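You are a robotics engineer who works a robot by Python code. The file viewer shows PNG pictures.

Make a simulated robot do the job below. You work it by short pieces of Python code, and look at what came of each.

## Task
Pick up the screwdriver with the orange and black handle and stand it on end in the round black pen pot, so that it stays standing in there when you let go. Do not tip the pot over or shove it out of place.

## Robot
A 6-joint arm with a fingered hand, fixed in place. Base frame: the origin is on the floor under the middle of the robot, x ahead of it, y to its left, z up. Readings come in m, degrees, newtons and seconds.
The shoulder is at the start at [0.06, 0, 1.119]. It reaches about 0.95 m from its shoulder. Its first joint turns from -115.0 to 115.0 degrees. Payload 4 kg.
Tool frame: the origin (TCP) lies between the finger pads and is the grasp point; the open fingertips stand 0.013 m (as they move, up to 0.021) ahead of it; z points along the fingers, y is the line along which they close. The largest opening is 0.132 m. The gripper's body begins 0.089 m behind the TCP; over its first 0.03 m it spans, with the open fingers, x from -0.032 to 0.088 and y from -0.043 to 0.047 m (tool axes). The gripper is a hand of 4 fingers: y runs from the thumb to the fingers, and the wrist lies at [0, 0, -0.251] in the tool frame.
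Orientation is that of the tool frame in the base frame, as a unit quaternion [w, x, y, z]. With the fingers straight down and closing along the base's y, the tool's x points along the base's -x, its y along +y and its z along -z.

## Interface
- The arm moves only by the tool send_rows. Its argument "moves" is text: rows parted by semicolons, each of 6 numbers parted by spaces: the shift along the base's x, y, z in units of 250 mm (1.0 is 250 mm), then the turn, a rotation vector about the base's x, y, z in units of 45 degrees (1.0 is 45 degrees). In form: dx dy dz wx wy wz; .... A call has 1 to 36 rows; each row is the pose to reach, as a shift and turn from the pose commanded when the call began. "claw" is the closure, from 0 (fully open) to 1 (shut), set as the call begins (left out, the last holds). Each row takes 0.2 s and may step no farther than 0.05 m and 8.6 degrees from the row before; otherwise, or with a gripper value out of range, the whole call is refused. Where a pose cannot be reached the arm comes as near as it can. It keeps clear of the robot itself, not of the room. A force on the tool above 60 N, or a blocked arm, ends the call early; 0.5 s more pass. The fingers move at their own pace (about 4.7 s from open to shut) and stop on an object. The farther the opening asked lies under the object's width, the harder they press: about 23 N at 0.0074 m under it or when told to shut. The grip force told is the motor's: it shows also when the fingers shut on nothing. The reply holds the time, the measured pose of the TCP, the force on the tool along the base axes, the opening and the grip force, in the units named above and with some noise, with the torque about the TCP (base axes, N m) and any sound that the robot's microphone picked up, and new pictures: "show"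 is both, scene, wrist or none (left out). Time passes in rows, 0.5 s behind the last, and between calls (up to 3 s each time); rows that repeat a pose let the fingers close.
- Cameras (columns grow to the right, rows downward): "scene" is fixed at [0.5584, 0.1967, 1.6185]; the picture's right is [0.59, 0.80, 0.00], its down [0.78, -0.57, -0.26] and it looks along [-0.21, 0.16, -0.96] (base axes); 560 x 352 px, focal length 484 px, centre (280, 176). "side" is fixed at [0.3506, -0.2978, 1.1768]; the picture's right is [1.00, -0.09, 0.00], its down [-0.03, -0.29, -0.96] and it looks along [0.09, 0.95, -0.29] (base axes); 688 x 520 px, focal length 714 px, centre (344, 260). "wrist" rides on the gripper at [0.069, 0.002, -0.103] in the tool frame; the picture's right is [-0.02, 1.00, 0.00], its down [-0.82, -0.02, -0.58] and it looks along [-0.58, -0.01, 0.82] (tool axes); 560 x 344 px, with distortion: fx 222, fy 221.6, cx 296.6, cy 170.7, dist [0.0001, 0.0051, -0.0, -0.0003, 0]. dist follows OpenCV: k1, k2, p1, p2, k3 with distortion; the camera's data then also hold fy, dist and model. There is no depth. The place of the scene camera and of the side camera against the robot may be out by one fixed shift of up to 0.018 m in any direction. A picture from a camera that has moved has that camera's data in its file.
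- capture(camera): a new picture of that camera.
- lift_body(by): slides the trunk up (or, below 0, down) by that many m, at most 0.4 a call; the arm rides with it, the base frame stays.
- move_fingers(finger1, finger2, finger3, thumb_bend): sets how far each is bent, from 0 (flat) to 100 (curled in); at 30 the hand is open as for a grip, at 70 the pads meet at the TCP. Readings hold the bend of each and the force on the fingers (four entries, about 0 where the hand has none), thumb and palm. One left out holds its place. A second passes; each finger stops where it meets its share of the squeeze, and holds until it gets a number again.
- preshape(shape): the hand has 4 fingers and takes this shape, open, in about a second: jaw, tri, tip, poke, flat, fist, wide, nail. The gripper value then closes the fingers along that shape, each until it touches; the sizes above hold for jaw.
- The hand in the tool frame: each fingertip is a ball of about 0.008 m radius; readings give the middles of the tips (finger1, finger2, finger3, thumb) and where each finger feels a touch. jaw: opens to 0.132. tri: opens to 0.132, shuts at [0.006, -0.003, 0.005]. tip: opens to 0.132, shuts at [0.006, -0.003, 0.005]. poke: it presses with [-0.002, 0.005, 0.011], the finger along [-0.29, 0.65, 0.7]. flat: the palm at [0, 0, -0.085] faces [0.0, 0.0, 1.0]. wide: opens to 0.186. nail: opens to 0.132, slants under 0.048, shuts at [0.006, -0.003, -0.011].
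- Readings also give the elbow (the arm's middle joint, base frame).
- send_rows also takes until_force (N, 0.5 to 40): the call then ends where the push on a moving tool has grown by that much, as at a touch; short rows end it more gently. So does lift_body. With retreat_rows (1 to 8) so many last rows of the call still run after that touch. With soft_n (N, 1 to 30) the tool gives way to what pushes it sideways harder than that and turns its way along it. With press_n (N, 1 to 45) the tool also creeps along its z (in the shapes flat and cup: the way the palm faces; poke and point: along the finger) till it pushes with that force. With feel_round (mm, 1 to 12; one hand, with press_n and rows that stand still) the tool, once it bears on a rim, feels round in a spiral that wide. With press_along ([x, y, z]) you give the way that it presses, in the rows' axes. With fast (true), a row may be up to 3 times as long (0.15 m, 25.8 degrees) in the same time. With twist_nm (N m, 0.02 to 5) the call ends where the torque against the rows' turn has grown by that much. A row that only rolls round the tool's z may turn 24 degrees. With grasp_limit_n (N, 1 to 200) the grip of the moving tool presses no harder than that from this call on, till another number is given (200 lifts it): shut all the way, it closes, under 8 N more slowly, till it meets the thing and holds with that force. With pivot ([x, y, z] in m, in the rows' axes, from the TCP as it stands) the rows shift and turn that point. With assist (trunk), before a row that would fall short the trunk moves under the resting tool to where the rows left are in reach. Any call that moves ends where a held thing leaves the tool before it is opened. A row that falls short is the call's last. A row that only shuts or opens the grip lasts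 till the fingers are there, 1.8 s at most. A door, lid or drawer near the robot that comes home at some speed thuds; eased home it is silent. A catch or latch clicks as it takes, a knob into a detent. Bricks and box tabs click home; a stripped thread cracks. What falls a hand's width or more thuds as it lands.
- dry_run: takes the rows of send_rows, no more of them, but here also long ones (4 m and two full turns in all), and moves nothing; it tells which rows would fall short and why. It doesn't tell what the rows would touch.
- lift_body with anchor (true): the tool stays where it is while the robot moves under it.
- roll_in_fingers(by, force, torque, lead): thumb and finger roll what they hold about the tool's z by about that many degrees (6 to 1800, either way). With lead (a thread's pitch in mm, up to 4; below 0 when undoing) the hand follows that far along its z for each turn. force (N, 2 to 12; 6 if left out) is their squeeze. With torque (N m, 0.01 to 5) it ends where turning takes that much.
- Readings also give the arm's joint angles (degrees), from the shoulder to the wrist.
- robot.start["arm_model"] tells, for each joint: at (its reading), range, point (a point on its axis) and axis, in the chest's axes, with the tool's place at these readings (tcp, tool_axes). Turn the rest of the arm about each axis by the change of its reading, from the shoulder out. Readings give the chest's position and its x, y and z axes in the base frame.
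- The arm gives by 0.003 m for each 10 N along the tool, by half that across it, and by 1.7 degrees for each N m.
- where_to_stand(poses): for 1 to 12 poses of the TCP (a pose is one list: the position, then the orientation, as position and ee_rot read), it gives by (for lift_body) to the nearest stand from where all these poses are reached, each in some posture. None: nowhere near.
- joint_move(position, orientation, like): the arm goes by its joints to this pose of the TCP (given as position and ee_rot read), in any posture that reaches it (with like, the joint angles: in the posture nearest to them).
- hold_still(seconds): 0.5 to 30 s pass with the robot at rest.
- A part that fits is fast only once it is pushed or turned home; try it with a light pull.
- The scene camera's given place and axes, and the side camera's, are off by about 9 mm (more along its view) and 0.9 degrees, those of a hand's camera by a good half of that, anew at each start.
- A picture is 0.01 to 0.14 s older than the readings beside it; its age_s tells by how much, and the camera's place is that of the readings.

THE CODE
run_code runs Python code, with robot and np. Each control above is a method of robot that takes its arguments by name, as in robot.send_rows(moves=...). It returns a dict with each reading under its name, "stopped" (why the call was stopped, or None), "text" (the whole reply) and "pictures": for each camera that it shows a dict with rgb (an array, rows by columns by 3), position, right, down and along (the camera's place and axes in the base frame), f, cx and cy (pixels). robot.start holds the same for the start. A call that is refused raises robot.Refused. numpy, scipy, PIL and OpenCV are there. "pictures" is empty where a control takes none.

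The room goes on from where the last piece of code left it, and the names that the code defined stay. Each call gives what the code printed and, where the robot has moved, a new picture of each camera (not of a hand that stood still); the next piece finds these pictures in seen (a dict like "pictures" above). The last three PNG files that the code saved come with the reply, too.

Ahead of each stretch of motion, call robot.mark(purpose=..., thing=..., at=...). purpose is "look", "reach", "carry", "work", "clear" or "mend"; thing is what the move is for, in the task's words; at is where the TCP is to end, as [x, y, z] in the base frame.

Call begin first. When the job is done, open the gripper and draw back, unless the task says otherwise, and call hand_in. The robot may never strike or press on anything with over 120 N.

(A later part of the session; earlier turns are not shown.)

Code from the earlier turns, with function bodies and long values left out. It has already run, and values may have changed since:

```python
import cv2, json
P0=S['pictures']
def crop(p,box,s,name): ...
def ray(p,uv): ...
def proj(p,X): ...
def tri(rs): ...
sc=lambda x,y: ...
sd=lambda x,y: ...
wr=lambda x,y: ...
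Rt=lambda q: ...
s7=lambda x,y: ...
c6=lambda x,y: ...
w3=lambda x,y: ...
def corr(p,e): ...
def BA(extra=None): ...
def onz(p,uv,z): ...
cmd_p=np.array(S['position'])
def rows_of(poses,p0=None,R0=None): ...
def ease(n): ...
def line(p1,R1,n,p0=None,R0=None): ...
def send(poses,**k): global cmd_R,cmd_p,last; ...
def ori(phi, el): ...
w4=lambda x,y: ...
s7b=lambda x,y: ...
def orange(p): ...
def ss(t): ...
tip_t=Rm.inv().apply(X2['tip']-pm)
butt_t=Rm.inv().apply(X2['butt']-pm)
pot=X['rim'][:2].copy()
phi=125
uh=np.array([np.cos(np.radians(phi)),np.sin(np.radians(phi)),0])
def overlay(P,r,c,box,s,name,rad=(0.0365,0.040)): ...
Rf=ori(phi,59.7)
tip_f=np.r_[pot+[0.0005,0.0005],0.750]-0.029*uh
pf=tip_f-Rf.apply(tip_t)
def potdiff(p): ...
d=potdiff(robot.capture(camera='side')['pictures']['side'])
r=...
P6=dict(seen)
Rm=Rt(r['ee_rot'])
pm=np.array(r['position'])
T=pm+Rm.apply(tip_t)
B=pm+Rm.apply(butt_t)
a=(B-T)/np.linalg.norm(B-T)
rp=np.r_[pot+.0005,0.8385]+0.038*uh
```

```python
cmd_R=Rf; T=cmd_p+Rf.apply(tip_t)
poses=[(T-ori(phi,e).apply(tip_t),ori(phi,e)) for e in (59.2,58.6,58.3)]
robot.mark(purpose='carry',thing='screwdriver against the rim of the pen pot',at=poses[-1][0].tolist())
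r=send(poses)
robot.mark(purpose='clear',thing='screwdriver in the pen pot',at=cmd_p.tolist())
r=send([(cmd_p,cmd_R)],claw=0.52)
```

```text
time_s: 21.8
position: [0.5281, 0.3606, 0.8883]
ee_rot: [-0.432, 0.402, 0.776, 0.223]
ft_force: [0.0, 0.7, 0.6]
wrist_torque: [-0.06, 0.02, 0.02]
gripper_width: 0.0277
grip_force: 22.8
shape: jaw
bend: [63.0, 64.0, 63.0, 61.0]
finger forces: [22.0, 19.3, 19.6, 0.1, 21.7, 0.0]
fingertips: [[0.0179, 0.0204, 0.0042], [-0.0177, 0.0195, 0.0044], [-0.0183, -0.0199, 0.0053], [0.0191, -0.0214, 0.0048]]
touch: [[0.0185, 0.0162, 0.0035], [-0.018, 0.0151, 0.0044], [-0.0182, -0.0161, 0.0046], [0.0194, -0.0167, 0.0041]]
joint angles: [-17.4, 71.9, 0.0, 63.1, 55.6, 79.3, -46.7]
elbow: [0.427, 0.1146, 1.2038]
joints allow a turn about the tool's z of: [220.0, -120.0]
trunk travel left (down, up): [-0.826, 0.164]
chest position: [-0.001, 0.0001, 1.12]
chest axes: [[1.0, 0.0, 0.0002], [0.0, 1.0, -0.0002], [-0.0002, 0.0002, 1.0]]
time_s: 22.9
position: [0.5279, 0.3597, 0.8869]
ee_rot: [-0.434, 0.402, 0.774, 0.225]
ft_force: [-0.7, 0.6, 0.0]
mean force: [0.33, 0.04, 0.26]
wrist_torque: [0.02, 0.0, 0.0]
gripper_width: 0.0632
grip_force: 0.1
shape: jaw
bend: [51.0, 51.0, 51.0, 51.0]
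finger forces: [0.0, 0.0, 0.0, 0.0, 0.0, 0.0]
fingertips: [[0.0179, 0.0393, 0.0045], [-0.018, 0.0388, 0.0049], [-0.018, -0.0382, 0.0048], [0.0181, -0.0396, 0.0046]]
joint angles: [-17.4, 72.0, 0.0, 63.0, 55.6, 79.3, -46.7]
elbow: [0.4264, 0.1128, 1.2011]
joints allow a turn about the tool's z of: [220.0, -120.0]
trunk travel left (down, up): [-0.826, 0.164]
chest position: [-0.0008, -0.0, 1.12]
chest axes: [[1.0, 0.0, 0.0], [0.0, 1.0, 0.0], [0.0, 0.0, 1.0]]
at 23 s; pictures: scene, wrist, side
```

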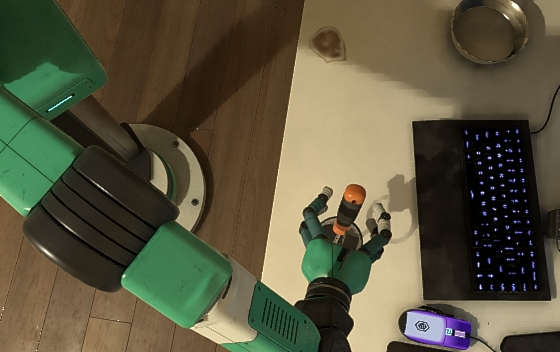

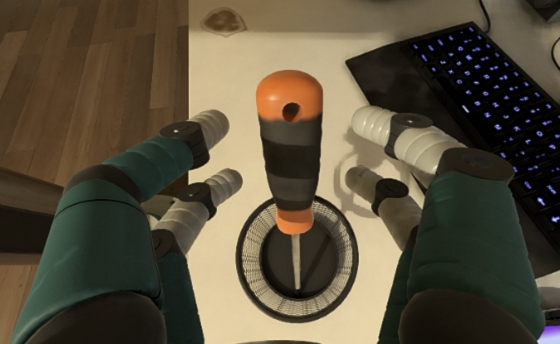

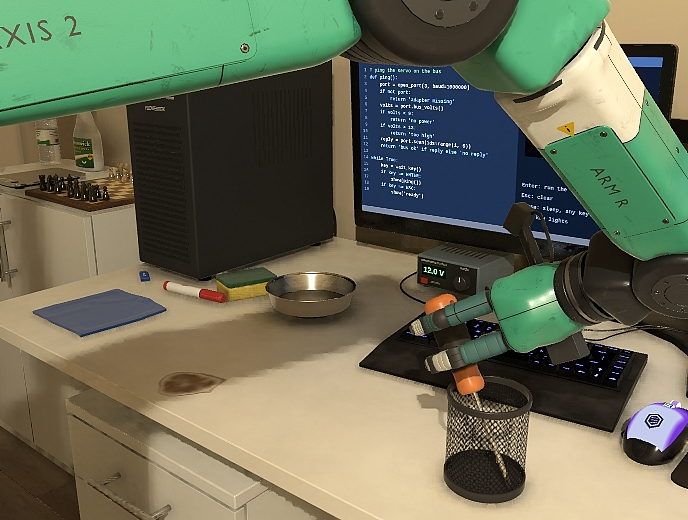

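```python
P7=dict(seen); print(potdiff(P7['side']))
pe=cmd_p+cmd_R.apply([0,0,-0.11])+[0,0,0.08]
poses=line(pe,cmd_R,11)
t=robot.dry_run(moves=rows_of(poses))['text'];print(t)
if t.startswith('every row'):
    robot.mark(purpose='clear',thing='screwdriver in the pen pot',at=pe.tolist())
    r=send(poses,claw=0.0)
```

```text
(0, 0, 0.9914279580116272)
every row is in reach
fingertips at the last pose, as now bent (base frame): [[0.607, 0.317, 1.038], [0.618, 0.302, 1.007], [0.554, 0.257, 1.007], [0.542, 0.272, 1.039]]
time_s: 25.5
position: [0.5832, 0.2832, 1.0254]
ee_rot: [-0.434, 0.402, 0.774, 0.225]
ft_force: [-0.4, -0.6, -0.2]
wrist_torque: [0.01, -0.02, 0.02]
gripper_width: 0.1314
grip_force: 0.1
shape: jaw
bend: [30.0, 30.0, 30.0, 30.0]
finger forces: [0.0, 0.1, 0.0, 0.0, 0.0, 0.1]
fingertips: [[0.0177, 0.0744, 0.0052], [-0.0179, 0.0742, 0.005], [-0.0176, -0.0745, 0.0048], [0.0191, -0.0748, 0.006]]
joint angles: [-9.5, 64.9, 0.0, 50.2, 50.5, 96.4, -34.7]
elbow: [0.4254, 0.0615, 1.2499]
joints allow a turn about the tool's z of: [200.0, -130.0]
trunk travel left (down, up): [-0.826, 0.164]
chest position: [-0.0008, -0.0, 1.12]
chest axes: [[1.0, 0.0, 0.0], [0.0, 1.0, 0.0], [0.0, 0.0, 1.0]]
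at 25 s; pictures: scene, wrist, side
```

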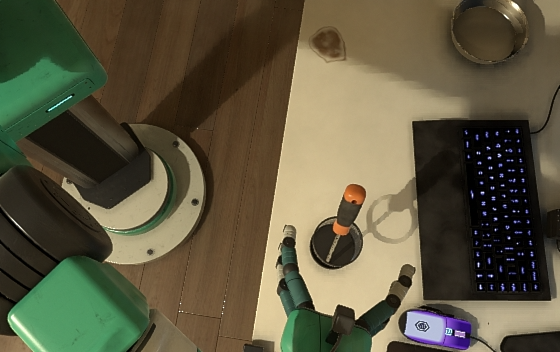

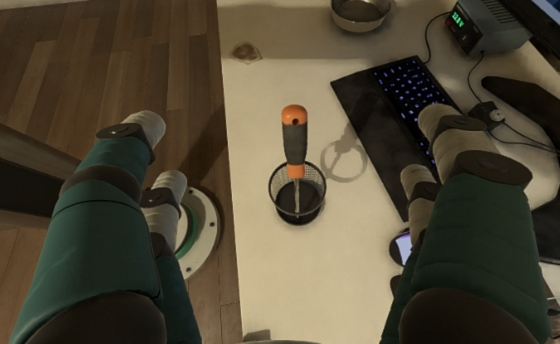

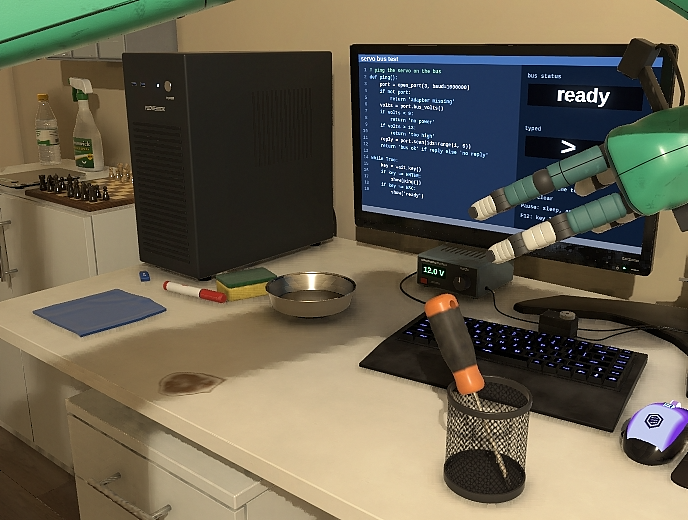

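```python
print(orange(P7['scene']),orange(seen['scene']),potdiff(seen['side']),sep='\n')
crop(seen['side'],(410,280,560,510),4,'a.png')
```

```text
[(225, array([352.9044, 195.06  ])), (58, array([338.2069, 229.931 ]))]
[(229, array([353.0677, 195.0721])), (111, array([340.4009, 229.3108]))]
(0, 0, 0.9914409518241882)
at 25 s; pictures: a.png
```

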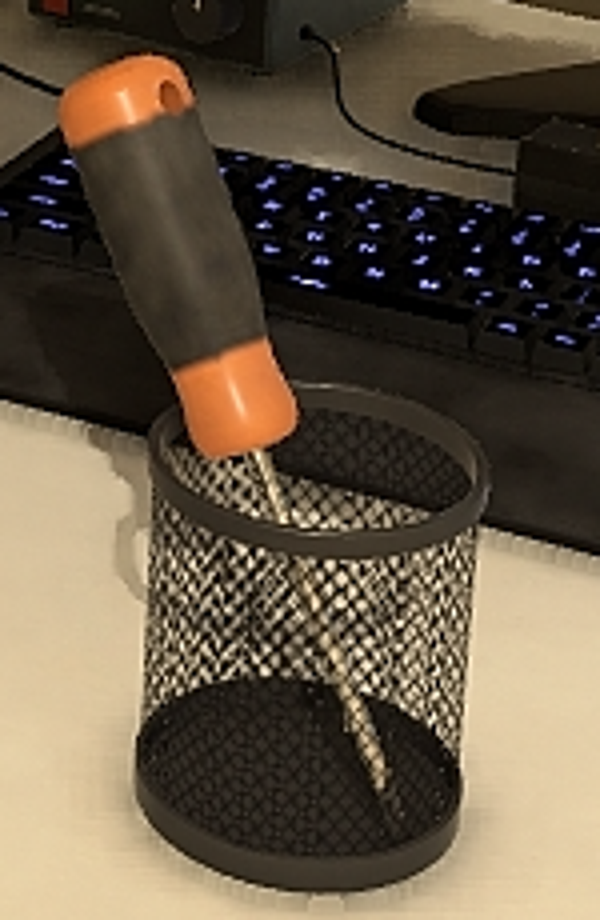

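Request:
hand_in()

```text
Handed in.
```

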